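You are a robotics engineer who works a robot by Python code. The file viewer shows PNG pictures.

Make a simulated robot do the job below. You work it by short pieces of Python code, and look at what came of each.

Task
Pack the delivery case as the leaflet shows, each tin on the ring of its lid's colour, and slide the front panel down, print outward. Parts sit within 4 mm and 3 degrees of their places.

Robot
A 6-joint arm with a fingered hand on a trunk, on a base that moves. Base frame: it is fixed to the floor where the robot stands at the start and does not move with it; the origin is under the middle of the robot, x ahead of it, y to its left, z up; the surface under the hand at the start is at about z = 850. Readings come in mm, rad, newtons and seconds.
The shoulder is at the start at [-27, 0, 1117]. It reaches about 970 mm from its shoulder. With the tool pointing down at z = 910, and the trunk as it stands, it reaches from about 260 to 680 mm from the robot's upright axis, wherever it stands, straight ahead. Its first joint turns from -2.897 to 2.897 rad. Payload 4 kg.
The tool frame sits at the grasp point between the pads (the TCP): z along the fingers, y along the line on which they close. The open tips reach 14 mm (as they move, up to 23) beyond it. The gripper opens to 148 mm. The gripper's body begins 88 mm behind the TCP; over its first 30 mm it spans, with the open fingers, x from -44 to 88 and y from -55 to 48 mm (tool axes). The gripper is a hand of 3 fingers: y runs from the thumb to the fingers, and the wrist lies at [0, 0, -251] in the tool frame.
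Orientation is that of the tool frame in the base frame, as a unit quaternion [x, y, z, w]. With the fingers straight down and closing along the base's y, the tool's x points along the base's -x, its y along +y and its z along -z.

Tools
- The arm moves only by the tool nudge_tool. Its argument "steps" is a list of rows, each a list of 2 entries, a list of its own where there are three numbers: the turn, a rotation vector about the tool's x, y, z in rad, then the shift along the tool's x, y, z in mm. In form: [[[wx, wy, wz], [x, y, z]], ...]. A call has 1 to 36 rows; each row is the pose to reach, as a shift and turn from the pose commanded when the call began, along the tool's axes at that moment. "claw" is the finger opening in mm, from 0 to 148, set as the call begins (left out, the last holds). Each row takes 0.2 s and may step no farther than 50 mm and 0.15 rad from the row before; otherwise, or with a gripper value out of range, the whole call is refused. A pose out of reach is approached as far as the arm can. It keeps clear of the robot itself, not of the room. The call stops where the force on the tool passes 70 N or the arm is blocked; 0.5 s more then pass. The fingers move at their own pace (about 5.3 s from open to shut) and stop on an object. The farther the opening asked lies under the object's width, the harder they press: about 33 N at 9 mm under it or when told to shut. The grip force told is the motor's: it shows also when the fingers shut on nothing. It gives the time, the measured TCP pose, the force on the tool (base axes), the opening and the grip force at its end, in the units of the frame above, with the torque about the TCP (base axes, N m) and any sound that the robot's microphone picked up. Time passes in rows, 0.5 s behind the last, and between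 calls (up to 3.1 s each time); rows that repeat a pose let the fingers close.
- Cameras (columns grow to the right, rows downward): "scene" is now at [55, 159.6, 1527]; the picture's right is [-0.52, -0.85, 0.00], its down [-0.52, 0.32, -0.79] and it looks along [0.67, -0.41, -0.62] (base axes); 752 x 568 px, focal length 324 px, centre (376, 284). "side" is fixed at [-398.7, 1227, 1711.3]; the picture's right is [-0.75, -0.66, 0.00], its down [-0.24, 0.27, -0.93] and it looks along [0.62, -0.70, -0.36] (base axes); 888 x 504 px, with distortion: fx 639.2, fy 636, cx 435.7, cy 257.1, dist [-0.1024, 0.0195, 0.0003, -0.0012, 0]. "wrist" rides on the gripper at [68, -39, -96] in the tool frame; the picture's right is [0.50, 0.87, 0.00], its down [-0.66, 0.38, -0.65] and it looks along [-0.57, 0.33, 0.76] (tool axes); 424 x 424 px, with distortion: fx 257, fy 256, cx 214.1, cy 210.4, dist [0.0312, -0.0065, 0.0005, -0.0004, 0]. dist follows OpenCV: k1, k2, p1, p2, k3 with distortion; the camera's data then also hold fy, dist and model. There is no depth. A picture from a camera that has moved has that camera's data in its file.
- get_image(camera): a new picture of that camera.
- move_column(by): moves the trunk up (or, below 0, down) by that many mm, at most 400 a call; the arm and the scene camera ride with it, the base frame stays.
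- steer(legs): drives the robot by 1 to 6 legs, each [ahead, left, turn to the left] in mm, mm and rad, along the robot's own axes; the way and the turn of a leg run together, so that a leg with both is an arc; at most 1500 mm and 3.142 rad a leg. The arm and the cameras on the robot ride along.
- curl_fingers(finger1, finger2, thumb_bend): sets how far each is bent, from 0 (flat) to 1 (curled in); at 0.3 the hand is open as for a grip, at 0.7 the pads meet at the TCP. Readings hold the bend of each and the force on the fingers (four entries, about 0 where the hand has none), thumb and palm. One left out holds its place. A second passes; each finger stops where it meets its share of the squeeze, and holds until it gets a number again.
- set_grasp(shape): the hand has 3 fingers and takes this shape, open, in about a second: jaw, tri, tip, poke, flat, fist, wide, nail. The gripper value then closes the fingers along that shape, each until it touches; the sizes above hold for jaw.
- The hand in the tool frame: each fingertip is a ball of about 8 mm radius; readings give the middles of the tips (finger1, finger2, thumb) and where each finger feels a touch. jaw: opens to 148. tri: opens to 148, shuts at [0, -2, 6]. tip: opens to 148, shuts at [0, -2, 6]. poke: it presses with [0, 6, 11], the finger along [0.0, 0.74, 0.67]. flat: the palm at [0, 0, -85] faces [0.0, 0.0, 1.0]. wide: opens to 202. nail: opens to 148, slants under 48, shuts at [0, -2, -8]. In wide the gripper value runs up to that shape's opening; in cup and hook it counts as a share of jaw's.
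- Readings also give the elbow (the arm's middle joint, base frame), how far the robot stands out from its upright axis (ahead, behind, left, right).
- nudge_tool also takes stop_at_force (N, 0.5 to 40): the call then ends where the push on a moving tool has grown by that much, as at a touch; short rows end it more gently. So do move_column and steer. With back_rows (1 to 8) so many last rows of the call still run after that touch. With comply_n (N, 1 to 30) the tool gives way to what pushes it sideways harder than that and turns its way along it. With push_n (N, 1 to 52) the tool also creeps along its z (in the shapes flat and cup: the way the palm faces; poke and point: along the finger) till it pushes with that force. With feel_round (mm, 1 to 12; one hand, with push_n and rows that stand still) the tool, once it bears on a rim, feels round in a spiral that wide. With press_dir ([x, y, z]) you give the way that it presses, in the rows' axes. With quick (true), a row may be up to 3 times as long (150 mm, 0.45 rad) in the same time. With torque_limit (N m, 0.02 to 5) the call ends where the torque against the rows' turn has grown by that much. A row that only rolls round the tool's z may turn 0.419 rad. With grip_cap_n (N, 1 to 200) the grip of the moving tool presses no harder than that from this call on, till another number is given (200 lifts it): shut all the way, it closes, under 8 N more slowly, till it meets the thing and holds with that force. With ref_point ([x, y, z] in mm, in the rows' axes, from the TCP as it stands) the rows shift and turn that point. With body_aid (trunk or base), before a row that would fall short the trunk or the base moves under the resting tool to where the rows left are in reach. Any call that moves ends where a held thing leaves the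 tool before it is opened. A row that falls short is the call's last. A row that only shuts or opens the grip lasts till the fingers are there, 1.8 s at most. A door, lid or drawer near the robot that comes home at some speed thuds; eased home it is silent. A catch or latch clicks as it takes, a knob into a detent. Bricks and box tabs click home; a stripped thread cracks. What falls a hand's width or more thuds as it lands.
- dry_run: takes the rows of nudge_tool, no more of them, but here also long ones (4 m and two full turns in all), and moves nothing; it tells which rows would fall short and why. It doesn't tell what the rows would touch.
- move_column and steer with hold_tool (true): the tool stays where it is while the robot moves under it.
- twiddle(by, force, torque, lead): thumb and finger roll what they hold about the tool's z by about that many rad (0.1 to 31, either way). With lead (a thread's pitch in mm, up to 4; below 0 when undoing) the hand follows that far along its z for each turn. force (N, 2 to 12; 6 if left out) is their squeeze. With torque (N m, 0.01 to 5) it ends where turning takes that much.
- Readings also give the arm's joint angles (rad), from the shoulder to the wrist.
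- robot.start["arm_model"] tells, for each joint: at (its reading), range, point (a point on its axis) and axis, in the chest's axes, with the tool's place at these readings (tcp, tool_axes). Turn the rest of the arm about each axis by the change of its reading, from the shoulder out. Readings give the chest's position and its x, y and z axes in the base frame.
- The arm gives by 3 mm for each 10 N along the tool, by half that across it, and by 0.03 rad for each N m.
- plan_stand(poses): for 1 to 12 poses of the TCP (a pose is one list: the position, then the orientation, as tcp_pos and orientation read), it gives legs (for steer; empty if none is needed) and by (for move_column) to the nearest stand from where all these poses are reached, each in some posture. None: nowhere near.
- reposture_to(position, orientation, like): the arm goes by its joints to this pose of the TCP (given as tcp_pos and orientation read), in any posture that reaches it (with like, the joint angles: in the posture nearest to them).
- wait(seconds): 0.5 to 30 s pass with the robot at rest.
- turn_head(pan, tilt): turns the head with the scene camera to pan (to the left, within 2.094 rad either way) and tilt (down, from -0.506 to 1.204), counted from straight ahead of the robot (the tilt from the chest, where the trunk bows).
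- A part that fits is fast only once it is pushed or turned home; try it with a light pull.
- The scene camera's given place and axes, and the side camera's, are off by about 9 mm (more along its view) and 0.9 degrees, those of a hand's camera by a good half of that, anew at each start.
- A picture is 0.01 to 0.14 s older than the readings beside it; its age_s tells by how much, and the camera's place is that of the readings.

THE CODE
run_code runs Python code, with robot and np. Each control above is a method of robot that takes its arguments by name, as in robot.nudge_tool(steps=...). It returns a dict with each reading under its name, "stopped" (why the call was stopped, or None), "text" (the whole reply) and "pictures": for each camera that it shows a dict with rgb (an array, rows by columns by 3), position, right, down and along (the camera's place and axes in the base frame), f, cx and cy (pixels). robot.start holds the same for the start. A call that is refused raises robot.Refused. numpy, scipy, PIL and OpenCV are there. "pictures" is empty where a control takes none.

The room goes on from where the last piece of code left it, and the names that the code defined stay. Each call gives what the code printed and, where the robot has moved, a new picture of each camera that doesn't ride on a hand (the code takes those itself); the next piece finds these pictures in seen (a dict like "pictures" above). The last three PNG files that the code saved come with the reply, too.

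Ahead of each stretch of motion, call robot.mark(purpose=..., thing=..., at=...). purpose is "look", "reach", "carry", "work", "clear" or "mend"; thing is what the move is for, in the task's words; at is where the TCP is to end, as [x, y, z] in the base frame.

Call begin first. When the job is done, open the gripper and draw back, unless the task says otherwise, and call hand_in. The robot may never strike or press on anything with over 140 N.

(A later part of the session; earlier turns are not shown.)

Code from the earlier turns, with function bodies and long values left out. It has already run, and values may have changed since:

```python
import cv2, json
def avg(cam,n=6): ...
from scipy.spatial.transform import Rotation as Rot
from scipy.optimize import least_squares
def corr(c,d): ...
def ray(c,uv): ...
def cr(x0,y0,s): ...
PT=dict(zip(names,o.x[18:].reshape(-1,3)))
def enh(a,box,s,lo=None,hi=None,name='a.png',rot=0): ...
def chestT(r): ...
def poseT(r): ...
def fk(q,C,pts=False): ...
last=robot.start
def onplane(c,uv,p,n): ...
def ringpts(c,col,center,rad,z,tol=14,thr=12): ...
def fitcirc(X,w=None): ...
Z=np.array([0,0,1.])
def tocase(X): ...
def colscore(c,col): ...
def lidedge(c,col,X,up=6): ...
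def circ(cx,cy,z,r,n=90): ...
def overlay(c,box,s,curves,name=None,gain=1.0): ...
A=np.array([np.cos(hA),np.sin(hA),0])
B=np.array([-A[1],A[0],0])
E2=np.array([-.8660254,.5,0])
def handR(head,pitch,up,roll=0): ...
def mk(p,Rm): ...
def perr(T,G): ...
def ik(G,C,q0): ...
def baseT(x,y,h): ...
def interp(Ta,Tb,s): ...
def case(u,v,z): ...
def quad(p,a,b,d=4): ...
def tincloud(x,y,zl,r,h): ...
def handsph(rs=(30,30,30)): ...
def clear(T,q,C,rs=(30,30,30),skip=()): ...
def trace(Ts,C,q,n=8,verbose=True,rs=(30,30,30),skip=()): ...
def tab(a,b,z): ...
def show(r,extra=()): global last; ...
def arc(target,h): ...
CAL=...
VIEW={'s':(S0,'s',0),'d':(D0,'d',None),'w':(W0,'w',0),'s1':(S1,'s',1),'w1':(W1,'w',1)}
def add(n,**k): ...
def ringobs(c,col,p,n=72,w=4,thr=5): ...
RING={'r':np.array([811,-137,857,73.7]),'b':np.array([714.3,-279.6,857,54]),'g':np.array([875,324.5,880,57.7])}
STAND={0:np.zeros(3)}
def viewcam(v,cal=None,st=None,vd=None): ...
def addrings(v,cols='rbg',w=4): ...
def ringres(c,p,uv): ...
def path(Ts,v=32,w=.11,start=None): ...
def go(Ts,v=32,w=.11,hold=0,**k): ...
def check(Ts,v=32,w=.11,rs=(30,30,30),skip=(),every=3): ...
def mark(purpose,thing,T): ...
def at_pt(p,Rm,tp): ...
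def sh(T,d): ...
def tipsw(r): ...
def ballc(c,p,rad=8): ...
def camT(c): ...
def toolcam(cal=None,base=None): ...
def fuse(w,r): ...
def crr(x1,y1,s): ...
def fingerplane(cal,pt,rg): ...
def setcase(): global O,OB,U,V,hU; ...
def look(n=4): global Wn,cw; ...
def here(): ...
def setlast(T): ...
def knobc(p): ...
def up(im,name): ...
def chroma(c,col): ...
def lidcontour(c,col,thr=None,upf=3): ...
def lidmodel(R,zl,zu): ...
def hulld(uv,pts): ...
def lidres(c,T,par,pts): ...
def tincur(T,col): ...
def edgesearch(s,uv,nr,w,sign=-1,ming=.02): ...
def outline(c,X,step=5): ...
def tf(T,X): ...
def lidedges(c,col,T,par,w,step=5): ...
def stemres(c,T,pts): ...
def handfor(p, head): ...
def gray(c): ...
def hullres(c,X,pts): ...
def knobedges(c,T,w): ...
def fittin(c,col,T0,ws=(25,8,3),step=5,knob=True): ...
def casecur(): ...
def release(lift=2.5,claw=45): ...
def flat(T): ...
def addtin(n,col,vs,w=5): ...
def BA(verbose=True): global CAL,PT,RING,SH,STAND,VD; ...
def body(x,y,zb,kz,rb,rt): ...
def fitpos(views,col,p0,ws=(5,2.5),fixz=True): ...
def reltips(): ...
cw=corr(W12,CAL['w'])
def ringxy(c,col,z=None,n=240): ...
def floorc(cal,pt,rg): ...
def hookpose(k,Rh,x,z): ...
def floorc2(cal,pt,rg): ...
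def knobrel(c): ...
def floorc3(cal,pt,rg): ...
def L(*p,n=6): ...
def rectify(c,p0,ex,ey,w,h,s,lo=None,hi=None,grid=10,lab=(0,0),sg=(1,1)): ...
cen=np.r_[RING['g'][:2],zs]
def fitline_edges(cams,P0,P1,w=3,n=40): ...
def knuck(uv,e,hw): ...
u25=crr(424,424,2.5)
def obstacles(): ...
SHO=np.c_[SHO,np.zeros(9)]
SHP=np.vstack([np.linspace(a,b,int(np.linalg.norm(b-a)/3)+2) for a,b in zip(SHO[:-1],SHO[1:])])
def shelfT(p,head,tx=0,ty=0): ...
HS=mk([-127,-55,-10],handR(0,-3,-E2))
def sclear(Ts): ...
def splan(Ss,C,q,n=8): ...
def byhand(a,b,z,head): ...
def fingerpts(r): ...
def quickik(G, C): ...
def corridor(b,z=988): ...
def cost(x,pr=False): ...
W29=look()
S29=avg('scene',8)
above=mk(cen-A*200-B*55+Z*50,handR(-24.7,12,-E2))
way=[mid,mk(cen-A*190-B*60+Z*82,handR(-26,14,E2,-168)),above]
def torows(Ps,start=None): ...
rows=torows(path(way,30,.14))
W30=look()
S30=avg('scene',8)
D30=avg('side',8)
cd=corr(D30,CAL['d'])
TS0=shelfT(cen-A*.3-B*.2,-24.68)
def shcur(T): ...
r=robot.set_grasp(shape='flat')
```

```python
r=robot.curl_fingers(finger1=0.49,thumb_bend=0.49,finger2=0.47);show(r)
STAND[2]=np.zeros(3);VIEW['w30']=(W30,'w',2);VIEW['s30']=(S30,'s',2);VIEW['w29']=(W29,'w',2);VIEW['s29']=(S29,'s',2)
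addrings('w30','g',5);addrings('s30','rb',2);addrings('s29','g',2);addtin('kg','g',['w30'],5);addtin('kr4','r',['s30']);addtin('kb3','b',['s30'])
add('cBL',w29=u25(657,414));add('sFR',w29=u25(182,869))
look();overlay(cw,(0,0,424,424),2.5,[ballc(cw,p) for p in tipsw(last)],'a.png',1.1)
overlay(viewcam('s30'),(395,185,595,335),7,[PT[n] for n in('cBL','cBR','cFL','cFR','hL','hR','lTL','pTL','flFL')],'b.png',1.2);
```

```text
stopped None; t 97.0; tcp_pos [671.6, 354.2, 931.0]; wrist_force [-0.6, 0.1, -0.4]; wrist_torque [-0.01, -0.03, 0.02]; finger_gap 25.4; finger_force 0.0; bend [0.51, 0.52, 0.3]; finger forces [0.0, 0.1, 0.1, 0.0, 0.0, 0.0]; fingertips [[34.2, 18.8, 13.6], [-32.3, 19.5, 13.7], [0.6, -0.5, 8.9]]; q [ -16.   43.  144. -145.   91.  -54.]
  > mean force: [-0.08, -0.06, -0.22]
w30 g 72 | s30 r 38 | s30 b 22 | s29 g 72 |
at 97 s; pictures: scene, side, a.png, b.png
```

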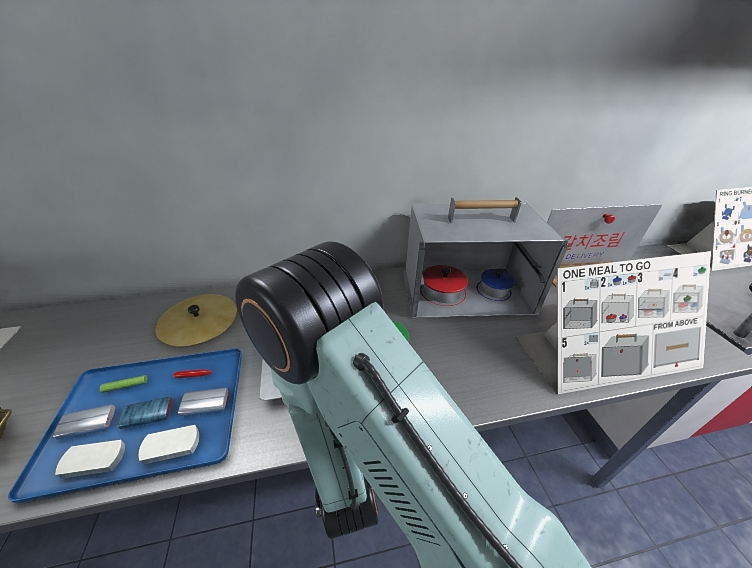

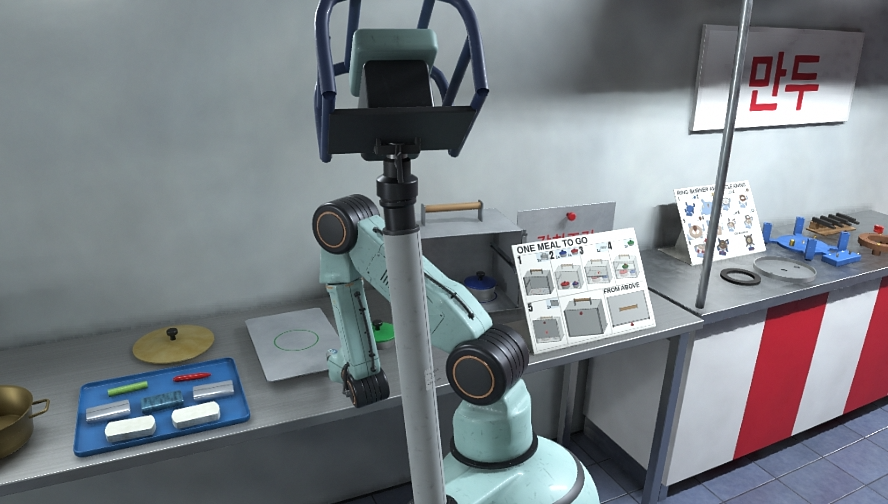

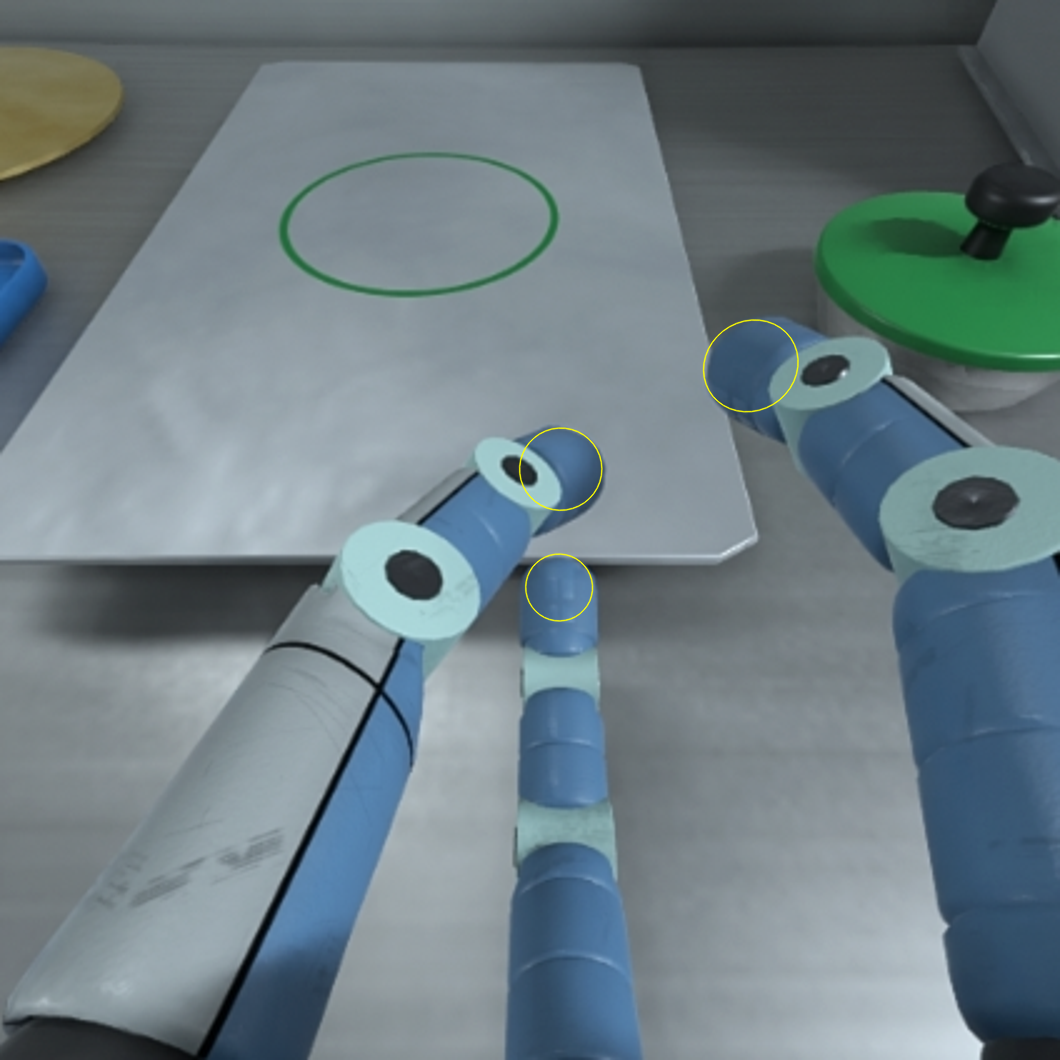

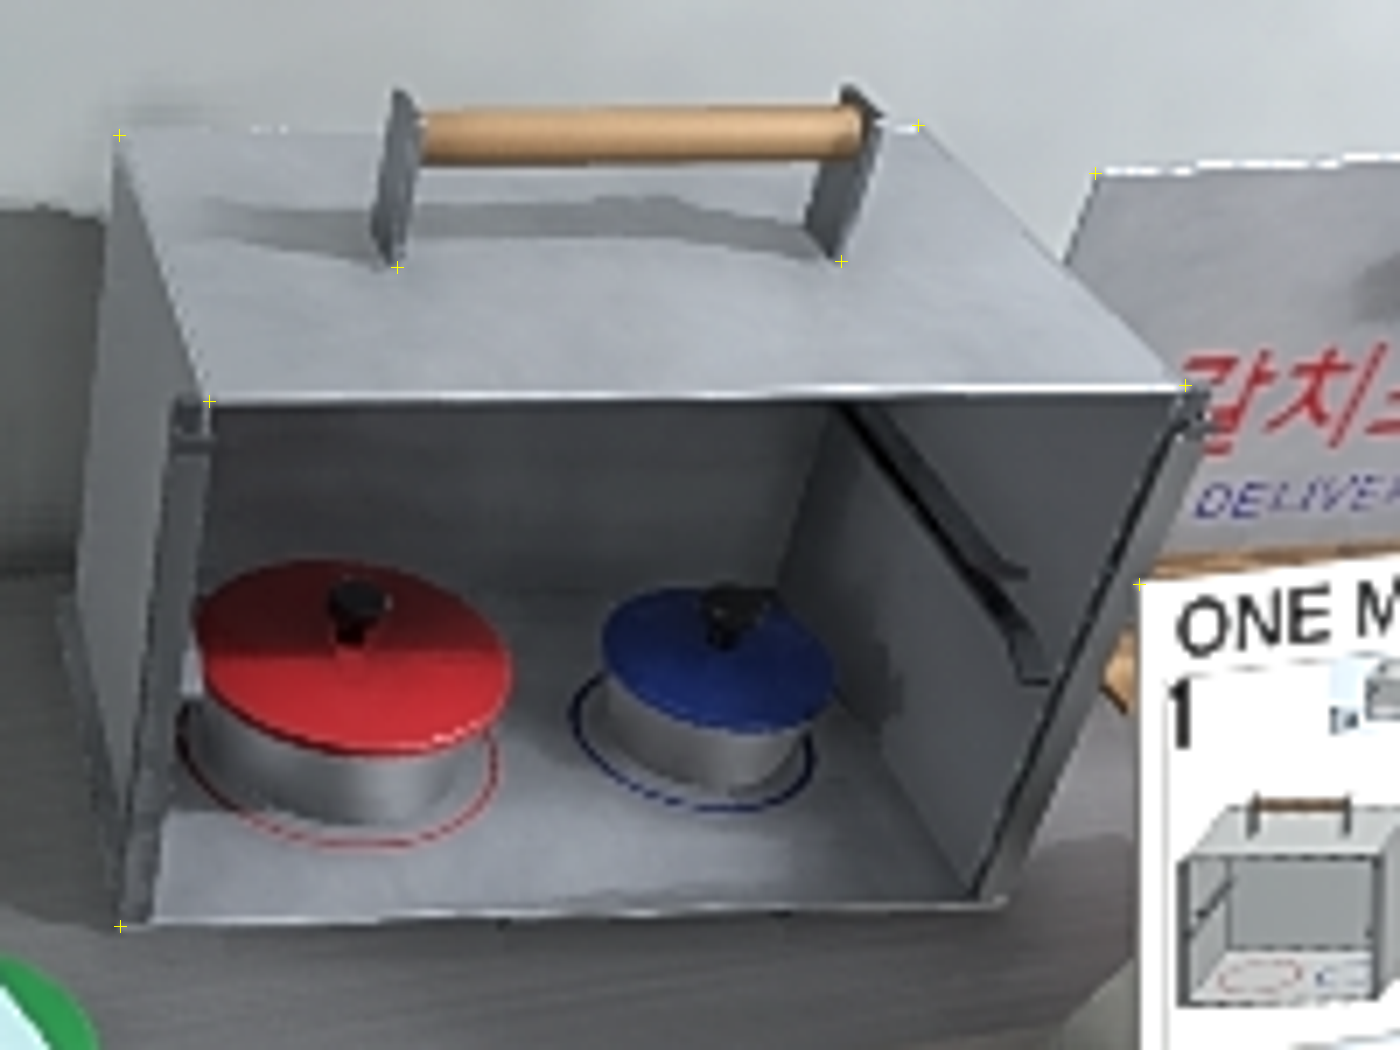

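```python
g7=cr(395,185,7);add('cBL',s30=g7(117,134));add('cFL',s30=g7(208,400));add('cFR',s30=g7(1187,386));add('cBR',s30=g7(921,126));add('hL',s30=g7(396,267));add('hR',s30=g7(840,261));add('pTL',s30=g7(1096,172));add('lTL',s30=g7(1139,583))
add('sFL',w30=(317/3,79/3));add('sFR',w30=(767/3,80/3));add('sNR',w30=(911/3,643/3))
BA(('cFL','cFR','kg','sNR','sFR','sFL','lTL','lBL','kr4','kb3'))
print(tocase(PT['kr4'])-tocase(RING['r'][:3]),tocase(PT['kb3'])-tocase(RING['b'][:3]))
```

```text
cost 571.8100239484745 3735 2 [ 71.51  51.71  55.74 -35.55 -29.2   -0.14   0.99]
s [ 8.59 -5.23 10.87  0.22  0.9  -0.39]
d [ 0.86  3.42  9.6  -0.01  0.73 -0.21]
w [-5.59 -0.21  4.3  -0.27  0.05 -0.18]
{0: array([ 0.42, -0.09,  0.01]), 2: array([ 0.08, -0.26,  0.  ])}
{'r': array([ 810.8 , -140.03,  859.02,   72.79]), 'b': array([ 716.21, -280.82,  858.91,   53.53]), 'g': array([876.52, 319.35, 880.44,  57.47])}
{'w30': array([ 0.14, -0.22,  0.32,  0.  ,  0.04, -0.05]), 's30': array([-0.01,  0.12,  0.02, -0.01, -0.  , -0.04]), 'w29': array([ 0.02, -0.13, -0.27,  0.02, -0.01,  0.02]), 's29': array([ 0.02, -0.02, -0.  ,  0.01,  0.01, -0.  ])}
cFL [ 778.53   10.2  1109.07] [   0.56  182.02 1109.07] 0.5
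cFR [ 577.33 -293.08 1109.44] [  -0.51 -181.93 1109.44] 0.5
kb3 [ 715.49 -281.52  937.67] [108.48 -96.24 937.67] 0.0
kg [743.94 143.99 915.65] [-101.96  274.69  915.65] 1.5
kr4 [ 811.84 -139.67  943.53] [110.85  75.22 943.53] 0.0
lBL [380.   -81.64 855.01] [-281.64 -114.    855.01] 0.9
lTL [ 515.42 -146.68 1114.78] [-132.78  -93.77 1114.78] 0.4
sFL [1080.24  347.62  878.5 ] [ 66.75 629.79 878.5 ] 0.8
sFR [987.34 146.6  879.71] [ 99.83 410.83 879.71] 0.4
sNR [676.16 287.95 877.05] [-237.78  357.58  877.05] 1.5
[[ 0.67  0.88 84.51]] [[-0.21 -0.98 78.76]]
at 97 s; pictures: none, as the robot has not moved
```

```python
setcase();cen=np.r_[RING['g'][:2],880.0];TS0=shelfT(cen-A*.3,-24.68);SA,SB=TS0[:3,0],TS0[:3,1]
look();setlast(here());Rs=handR(-24.68,12,-E2)
G=mk(cen-SA*198-SB*53+Z*35.3,Rs);mark('reach','shelf',sh(G,SA*82))
r=go([G],v=4,hold=3)
look();overlay(cw,(0,0,424,424),2.5,shcur(TS0)+[ballc(cw,p) for p in tipsw(last)],'a.png',1.1);print(tf(np.linalg.inv(TS0)@here(),last['fingertips']))
```

```text
[ 677.93 -141.44    0.  ] -33.44409629346909
stopped None; t 99.3; tcp_pos [675.3, 352.9, 915.8]; wrist_force [1.0, -0.4, 3.6]; wrist_torque [0.12, 0.04, 0.0]; finger_gap 66.3; finger_force 2.3; bend [0.49, 0.47, 0.49]; finger forces [0.0, 3.7, 0.0, 0.0, 0.0, 0.1]; fingertips [[41.3, 23.7, 6.1], [-43.2, 24.6, 5.8], [0.0, -46.9, 6.1]]; q [ -16.   45.  142. -145.   91.  -53.]
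  > mean force: [0.6, 0.95, 2.88]
  > touch: [-, [-61.0, 34.6, -10.9], -]
  > joints allow a turn about the tool's z of: [3.84, -1.92]
rows 9 err mm [ 0.82 -0.97  0.5 ] deg [ 0.32 -0.07 -0.24]
[[-185.91  -94.65   57.7 ]
 [-201.41  -52.8   -14.05]
 [-185.71  -12.86   57.62]]
at 99 s; pictures: scene, side, a.png
```

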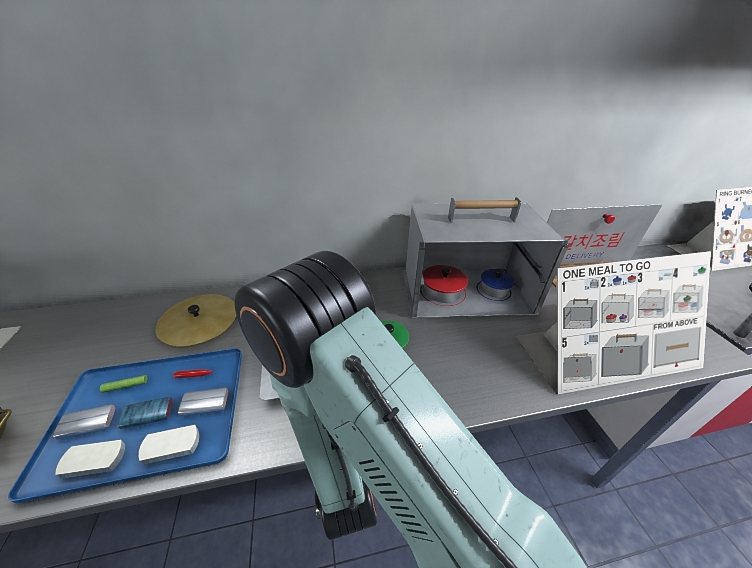

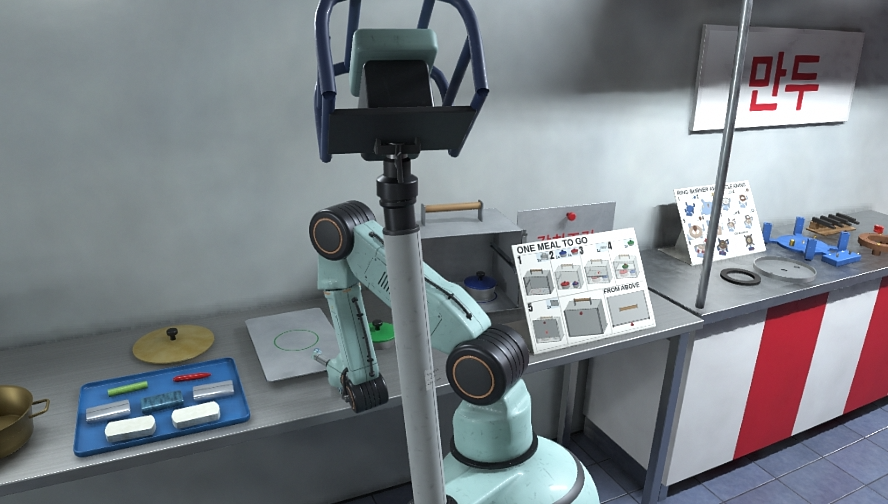

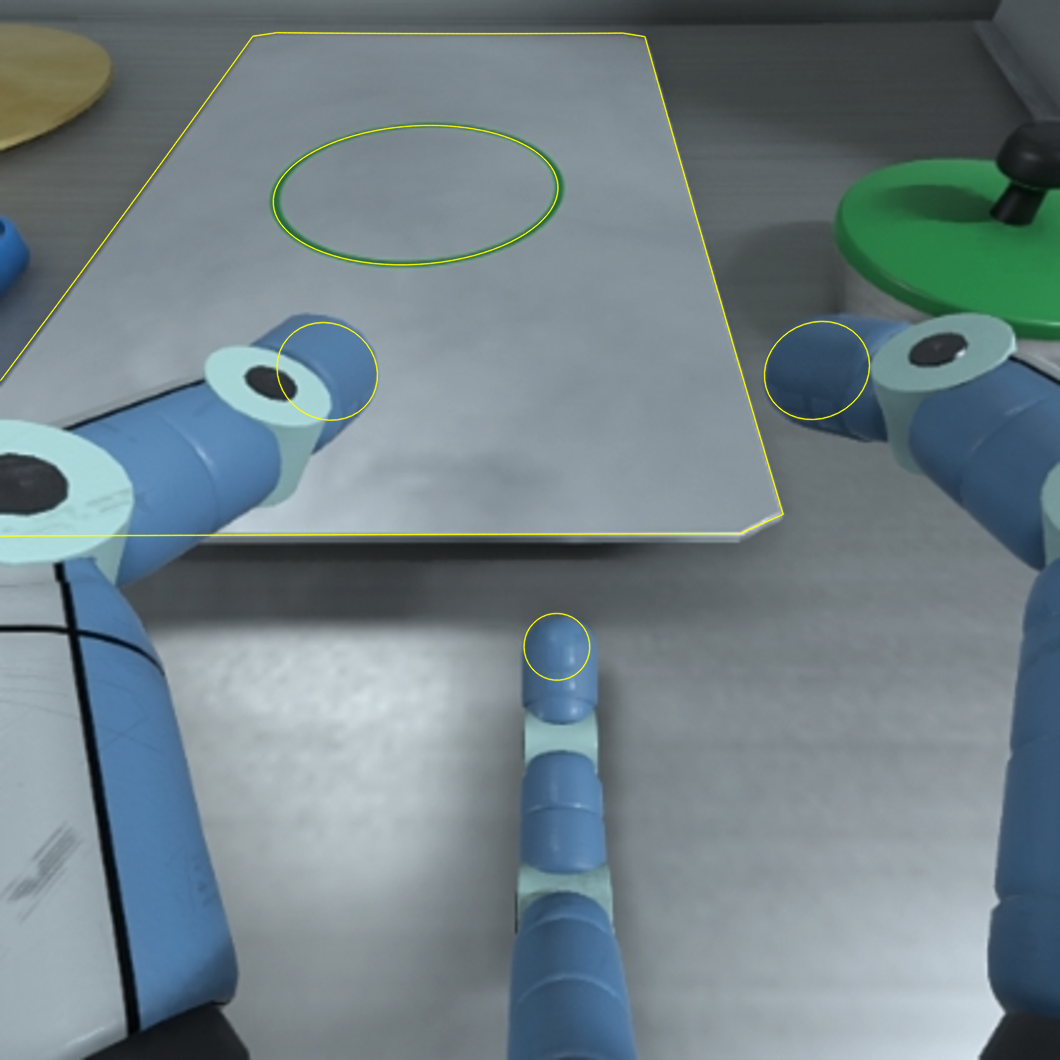

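```python
EDG=[(SHO[1],SHO[2]),(SHO[3],SHO[4]),(SHO[5],SHO[6]),(SHO[7],SHO[8])]
def lineres(c,P0,P1,uv):
    n=np.cross(P0-c['position'],P1-c['position']);n/=np.linalg.norm(n);return ray(c,uv)@n*c['f']
def tocam(c,T):
    Ti=np.linalg.inv(T);o=dict(c);o['position']=tf(Ti,c['position'])[0]
    for a in('right','down','along'): o[a]=Ti[:3,:3]@c[a]
    return o
def fitshelf(cams,T0,ws=(14,6,2.5),ring=True,pw=.02,verbose=True):
    def Tp(p): return T0@mk(p[:3],Rot.from_rotvec(p[3:]/57.3).as_matrix())
    p=np.zeros(6);rg=np.array([.3,0,.4,57.47])
    for w in ws:
        ob=[]
        for c in cams:
            cl=tocam(c,Tp(p));far=np.linalg.norm(cl['position'])>600;ww=min(w,3) if far else w
            if ring:
                uv=ringobs(cl,'g',rg,w=ww)
                if len(uv)>5: ob.append((c,None,uv))
            a=c['rgb'].astype(np.float32);sat=cv2.dilate((a.max(2)-a.min(2))/(a.max(2)+10),np.ones((7,7)))
            for P0,P1 in EDG:
                out=np.cross(P1-P0,Z);near=(cl['position']-P0)@out>0
                dz=Z*(-3 if near==(cl['position'][2]>0) else 0)
                for _,e in fitline_edges([cl],P0+dz,P1+dz,ww):
                    e=e[sat[e[:,1].astype(int).clip(0,sat.shape[0]-1),e[:,0].astype(int).clip(0,sat.shape[1]-1)]<.27]
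                    if len(e): ob.append((c,(P0+dz,P1+dz),e))
        def res(p):
            T=Tp(p);r=[np.tile(p*pw,4)]
            for c,l,uv in ob:
                cl=tocam(c,T);r.append(ringres(cl,rg,uv)*1.5 if l is None else lineres(cl,*l,uv))
            return np.concatenate(r)
        o=least_squares(res,p,loss='soft_l1' if w>8 else 'cauchy',f_scale=1 if w>4 else .5);p=o.x
    T=Tp(p)
    if verbose: print('shelf fit',p,[len(o_[2]) for o_ in ob],np.median(abs(o.fun)).round(2),'pos',T[:3,3],'ypr',Rot.from_matrix(T[:3,:3]).as_euler('ZYX',degrees=True))
    return T
Ts=fitshelf([cw],TS0,ws=(4,2.5));T=here();setlast(T)
G=sh(T,SA*50+Z*.6);r=go([G],v=8,hold=2,stop_at_force=5)
look();Ts=fitshelf([cw],Ts);print(tf(np.linalg.inv(Ts)@here(),last['fingertips']))
overlay(cw,(0,0,424,424),2.5,shcur(Ts)+[ballc(cw,p) for p in tipsw(last)],'a.png',1.1);
```

```text
shelf fit [ 1.9  -0.64 -1.03  0.11  0.12 -0.02] [72, 40, 40, 34, 26] 0.09 pos [877.71 318.1  878.97] ypr [-24.7    0.12   0.11]
stopped None; t 102.4; tcp_pos [721.3, 331.6, 916.3]; wrist_force [0.1, 0.7, 0.9]; wrist_torque [0.04, 0.04, -0.02]; finger_gap 66.3; finger_force 0.8; bend [0.49, 0.47, 0.49]; finger forces [0.1, 1.4, 0.1, 0.1, 0.0, 0.0]; fingertips [[41.3, 23.7, 6.1], [-45.7, 24.1, 7.0], [0.0, -46.9, 6.1]]; q [ -10.   44.  135. -150.   85.  -57.]
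  > mean force: [-0.17, -0.3, 0.99]
  > touch: [-, [-62.4, 33.9, -10.6], -]
  > joints allow a turn about the tool's z of: [4.014, -1.92]
rows 11 err mm [ 0.63 -0.67 -0.08] deg [-0.13 -0.01  0.16]
shelf fit [-1.51  1.07  0.55 -0.03 -0.05  0.1 ] [65, 40, 40, 28, 23] 0.08 pos [876.79 319.7  879.53] ypr [-24.6    0.08   0.08]
[[-136.31  -95.1    59.01]
 [-151.    -51.84  -15.04]
 [-136.25  -13.31   58.64]]
at 102 s; pictures: scene, side, a.png
```

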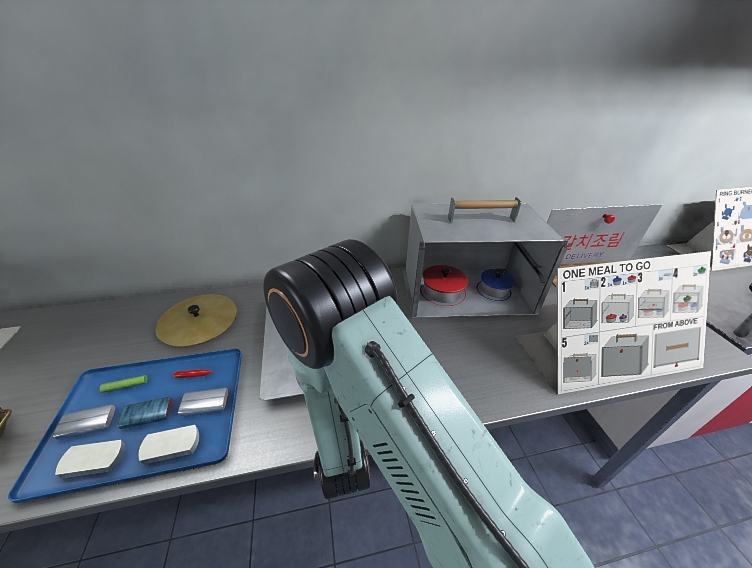

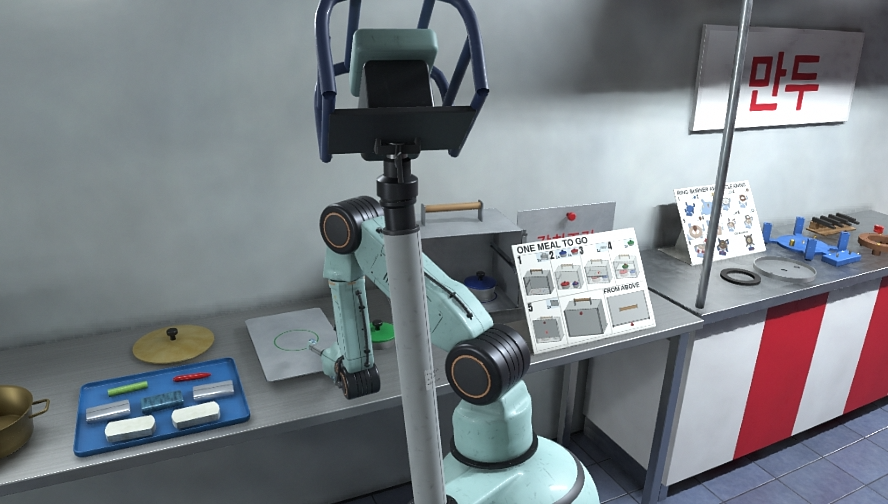

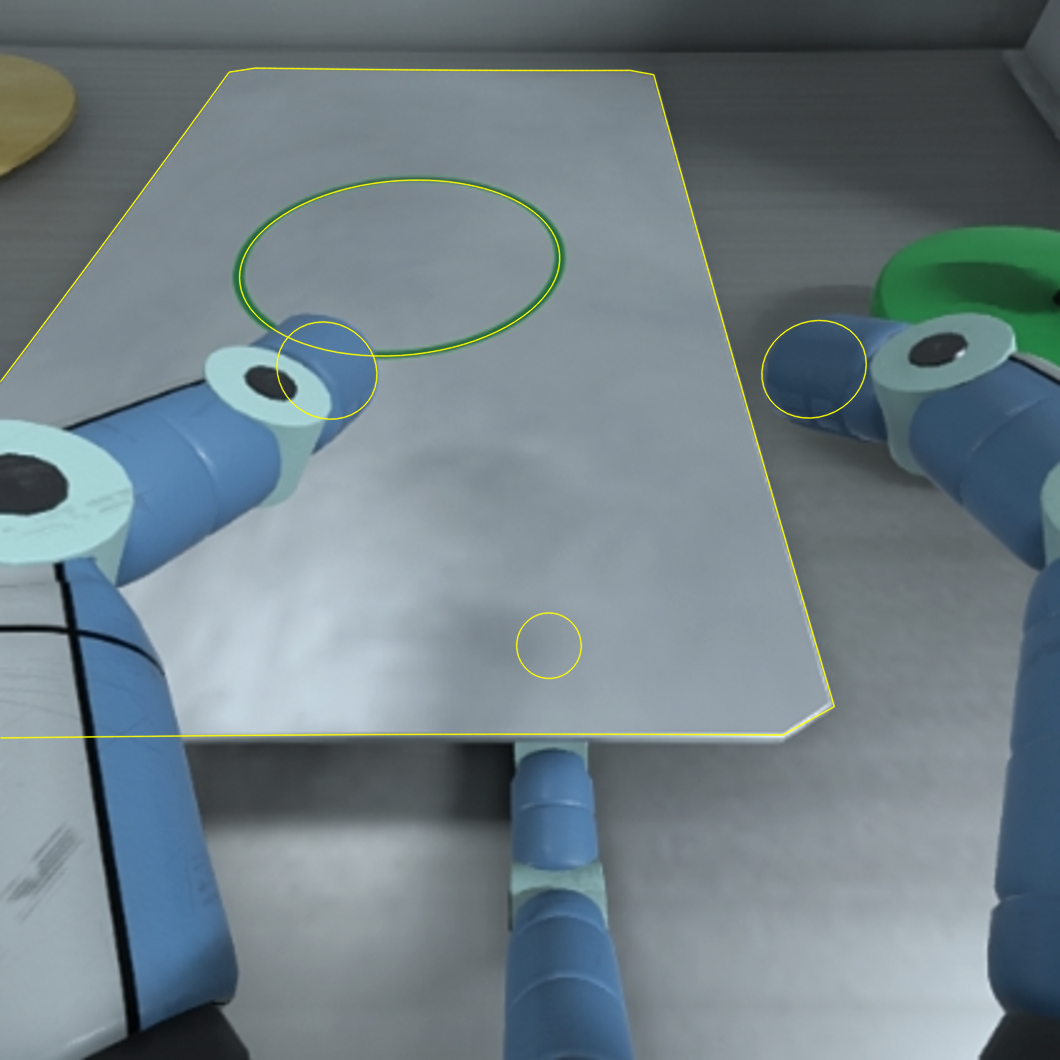

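```python
import inspect
look(); cs=corr(avg('scene',4),CAL['s']); cd=corr(avg('side',4),CAL['d'])
Ts=fitshelf([cw],Ts)
print(np.linalg.inv(Ts)@np.c_[tipsw(last),np.ones(3)].T)
print(HS)
overlay(cw,(0,0,424,424),2,shcur(Ts),'w.png',1.0)
overlay(cs,(0,0,752,568),1.6,shcur(Ts),'s.png',1.0)
overlay(cd,(0,0,888,504),1.6,[],'d.png',1.0)
print(last['text'])
```

```text
shelf fit [-0. -0. -0.  0. -0.  0.] [65, 40, 40, 28, 23] 0.07 pos [876.78 319.7  879.53] ypr [-24.6    0.07   0.08]
[[-135.56 -150.17 -135.48]
 [ -95.08  -51.81  -13.29]
 [  58.76  -15.3    58.4 ]
 [   1.      1.      1.  ]]
[[  -0.05    0.03    1.   -127.  ]
 [  -0.5    -0.87    0.    -55.  ]
 [   0.86   -0.5     0.05  -10.  ]
 [   0.      0.      0.      1.  ]]
t: 102.4
tcp_pos: [721.3, 331.6, 916.3]
orientation: [0.69, -0.358, 0.629, -0.03]
wrist_force: [0.1, 0.7, 0.9]
mean force: [-0.17, -0.3, 0.99]
wrist_torque: [0.04, 0.04, -0.02]
finger_gap: 66.3
finger_force: 0.8
shape: fingers
bend: [0.49, 0.47, 0.49]
finger forces: [0.1, 1.4, 0.1, 0.1, 0.0, 0.0]
fingertips: [[41.3, 23.7, 6.1], [-45.7, 24.1, 7.0], [0.0, -46.9, 6.1]]
touch: [-, [-62.4, 33.9, -10.6], -]
joint angles: [-0.183, 0.773, 0.0, 2.361, -2.616, 1.487, -1.002]
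elbow: [504.8, 426.9, 1314.7]
joints allow a turn about the tool's z of: [4.014, -1.92]
trunk travel left (down, up): [-267.0, 50.0]
robot x, y, heading: [214.0, 396.7, -0.083]
stands out: [545.0, 283.0, 364.0, 260.0]
chest position: [158.6, 403.6, 1121.8]
chest axes: [[0.9867, -0.0832, -0.1399], [0.084, 0.9965, 0.0], [0.1394, -0.0118, 0.9902]]
head pan, tilt: [-0.55, 0.663]
at 102 s; pictures: w.png, s.png, d.png
```

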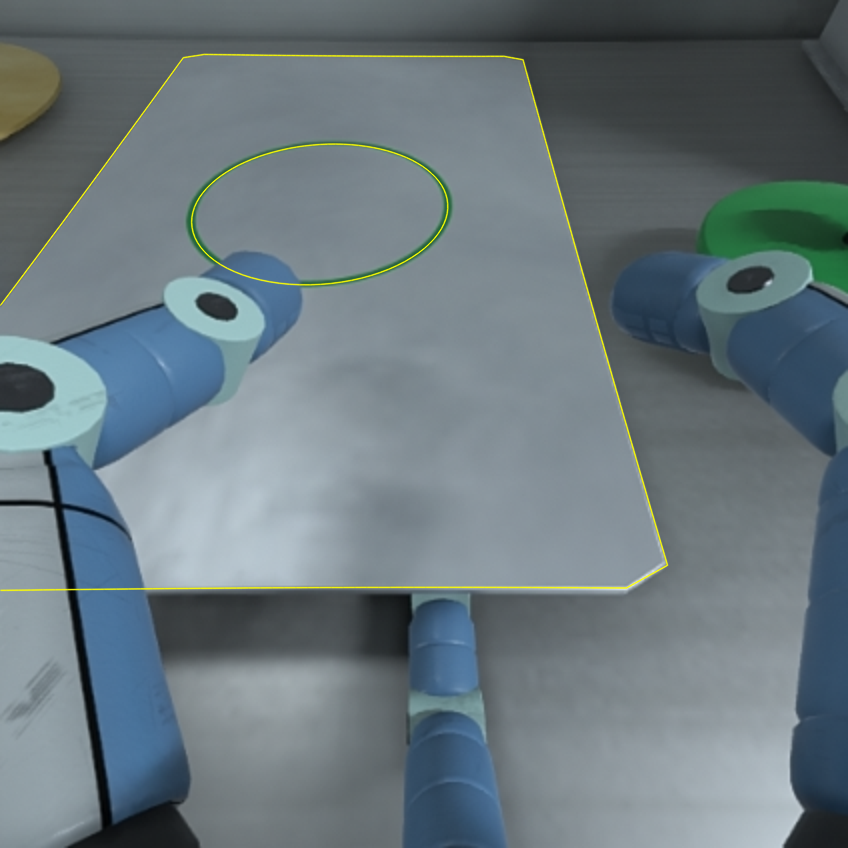

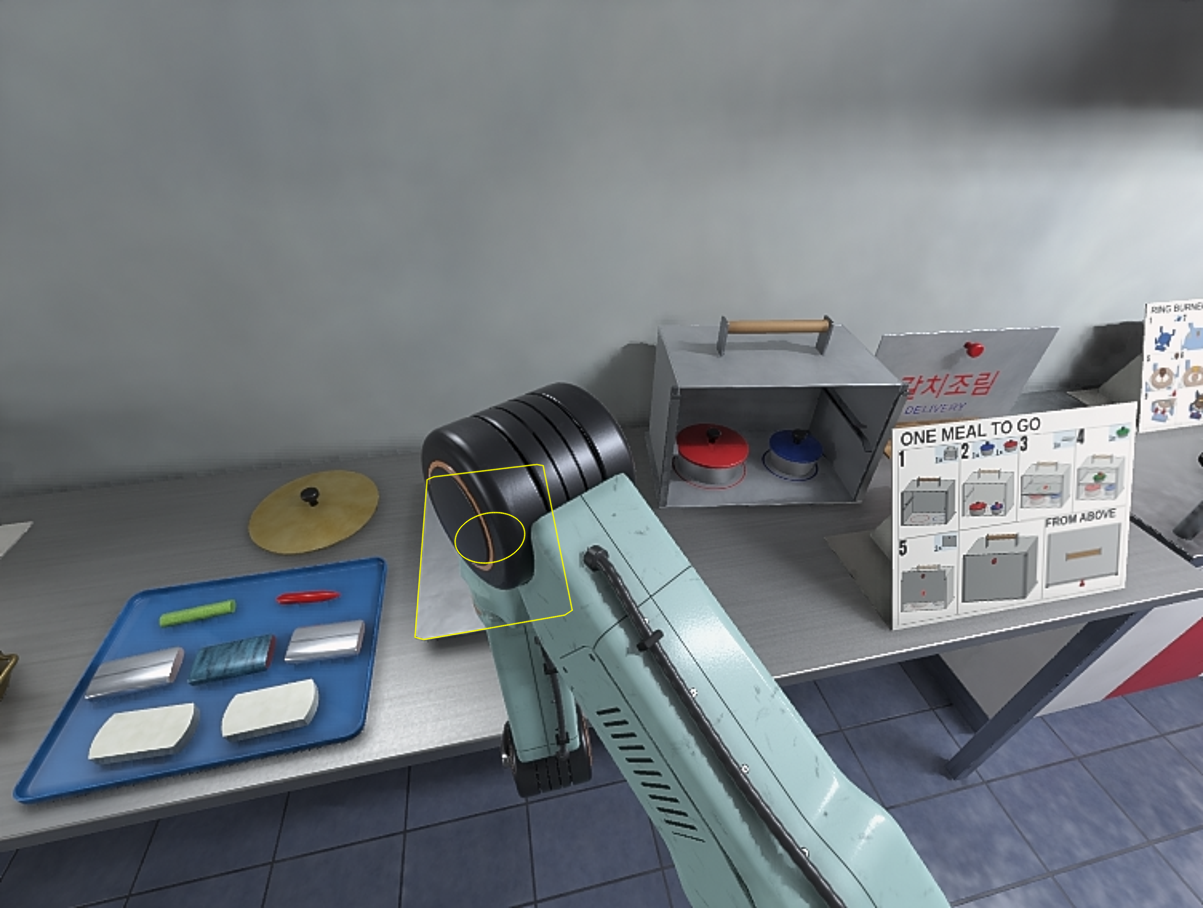

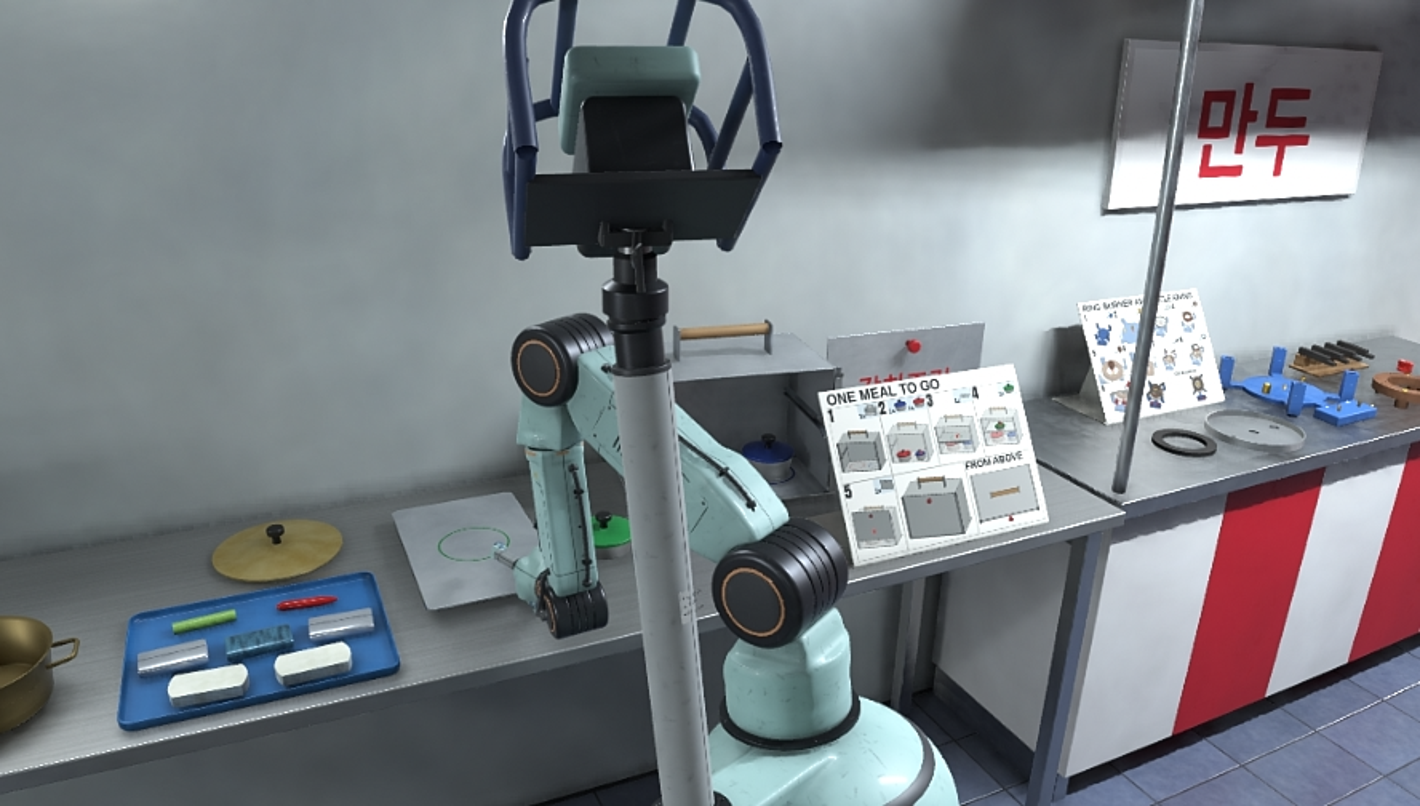

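```python
setlast(here())
T1=sh(here(),SA*30+Z*0.7)
mark('reach','shelf',T1)
r=go([T1],v=8,stop_at_force=5,grip_cap_n=200)
look(); Ts2=fitshelf([cw],Ts)
print(np.linalg.inv(Ts2)@np.c_[tipsw(last),np.ones(3)].T, last['touch'])
overlay(cw,(0,0,424,424),2,shcur(Ts2),'w.png',1.0);
```

```text
stopped None; t 104.3; tcp_pos [745.7, 320.2, 916.6]; wrist_force [0.2, 0.1, -0.2]; wrist_torque [0.02, 0.03, 0.01]; finger_gap 66.3; finger_force 1.0; bend [0.49, 0.47, 0.49]; finger forces [0.0, 1.4, 0.0, 0.1, 0.0, 0.0]; fingertips [[41.3, 23.7, 6.1], [-43.5, 25.1, 6.2], [0.0, -46.9, 6.1]]; q [  -8.   44.  131. -152.   81.  -59.]
  > touch: [-, [-60.6, 35.3, -10.5], -]
  > joints allow a turn about the tool's z of: [4.014, -1.92]
rows 6 err mm [-2.14  0.82 -0.66] deg [-0.01 -0.13 -0.05]
shelf fit [-0.33 -1.08  0.89 -0.02 -0.12 -0.06] [61, 39, 40, 25, 17] 0.1 pos [876.03 318.86 880.42] ypr [-24.66  -0.04   0.06]
[[-108.12 -123.32 -108.08]
 [ -94.37  -53.01  -12.58]
 [  58.38  -14.08   58.09]
 [   1.      1.      1.  ]] [None, [-60.6, 35.3, -10.5], None]
at 104 s; pictures: scene, side, w.png
```

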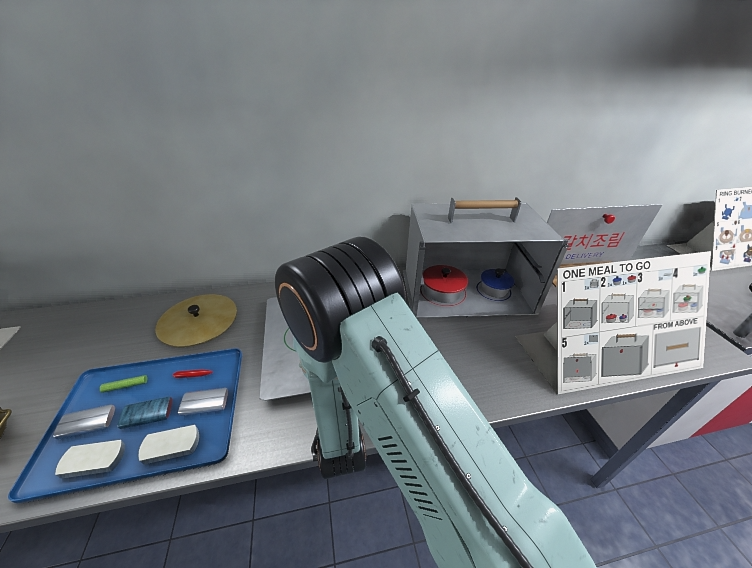

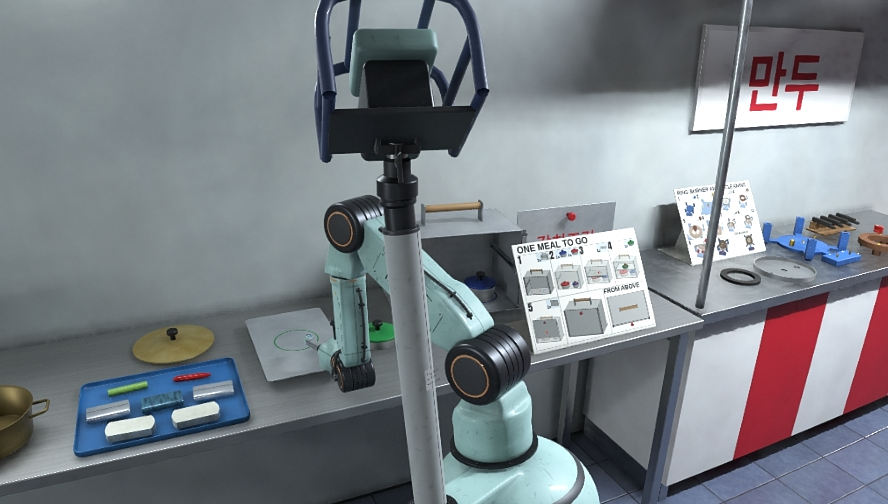

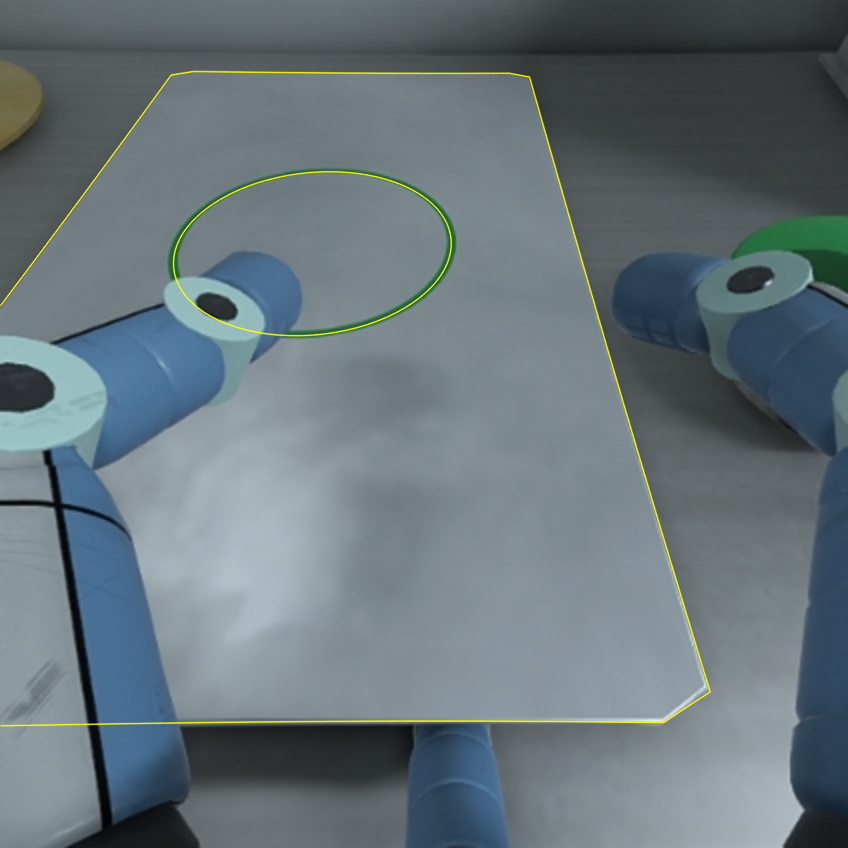

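```python
Ts=Ts2
r=robot.curl_fingers(finger2=0.76); show(r)
look(); 
print(last['touch'])
overlay(cw,(0,0,424,424),2,shcur(Ts2),'w.png',1.0);
```

```text
stopped None; t 105.6; tcp_pos [745.9, 320.3, 916.4]; wrist_force [-0.6, -0.1, -0.6]; wrist_torque [0.01, 0.01, -0.03]; finger_gap 66.3; finger_force 0.9; bend [0.49, 0.62, 0.49]; finger forces [0.0, 1.3, 0.0, 0.0, 0.0, 0.1]; fingertips [[41.3, 23.7, 6.1], [-21.2, 9.3, 7.1], [0.0, -46.9, 6.1]]; q [  -8.   44.  131. -152.   81.  -59.]
  > mean force: [-0.55, 0.09, -0.84]
  > touch: [-, [-14.7, 5.7, 7.0], -]
[None, [-14.7, 5.7, 7.0], None]
at 106 s; pictures: scene, side, w.png
```

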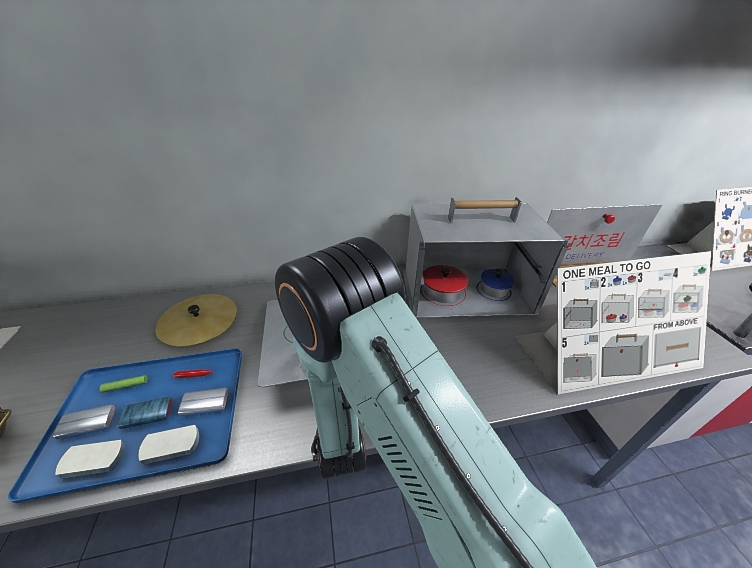

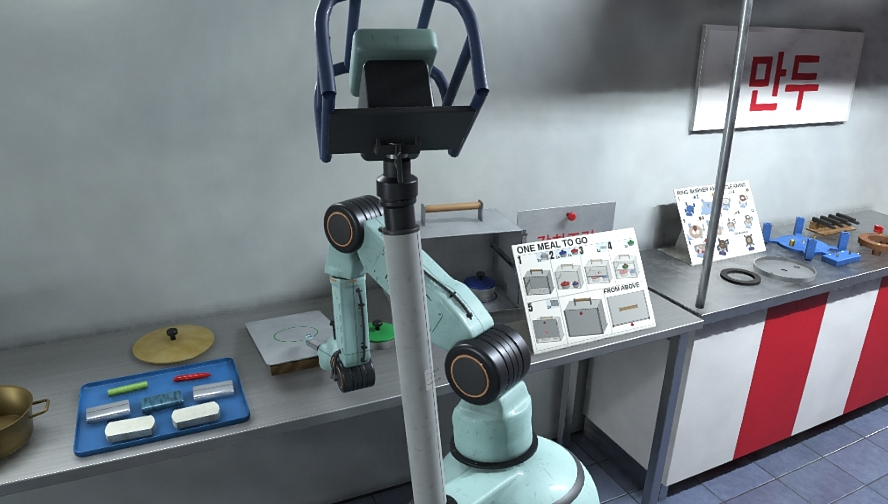

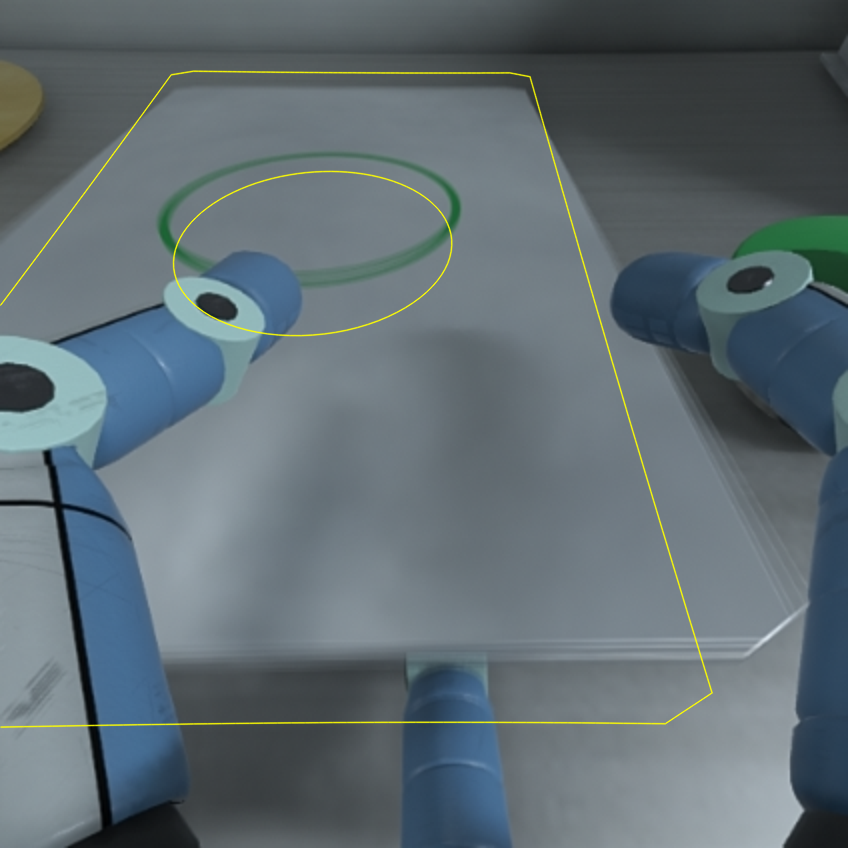

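```python
r=robot.wait(seconds=0.5); show(r)
look(); 
overlay(cw,(0,0,424,424),2,[],'w.png',1.0);
```

```text
stopped None; t 107.6; tcp_pos [746.2, 320.2, 916.3]; wrist_force [0.7, -0.4, 0.2]; wrist_torque [0.0, -0.01, -0.05]; finger_gap 66.9; finger_force 3.0; bend [0.49, 0.77, 0.48]; finger forces [1.2, 3.9, 0.0, 0.1, 1.4, 0.0]; fingertips [[41.4, 22.9, 6.4], [4.5, -6.5, -0.8], [-0.3, -47.7, 5.9]]; q [  -8.   44.  131. -152.   81.  -59.]
  > mean force: [0.35, -0.13, 0.12]
  > touch: [[35.1, 27.5, 6.1], [11.0, -9.1, 0.2], [-5.7, -45.6, 5.2]]
at 108 s; pictures: scene, side, w.png
```

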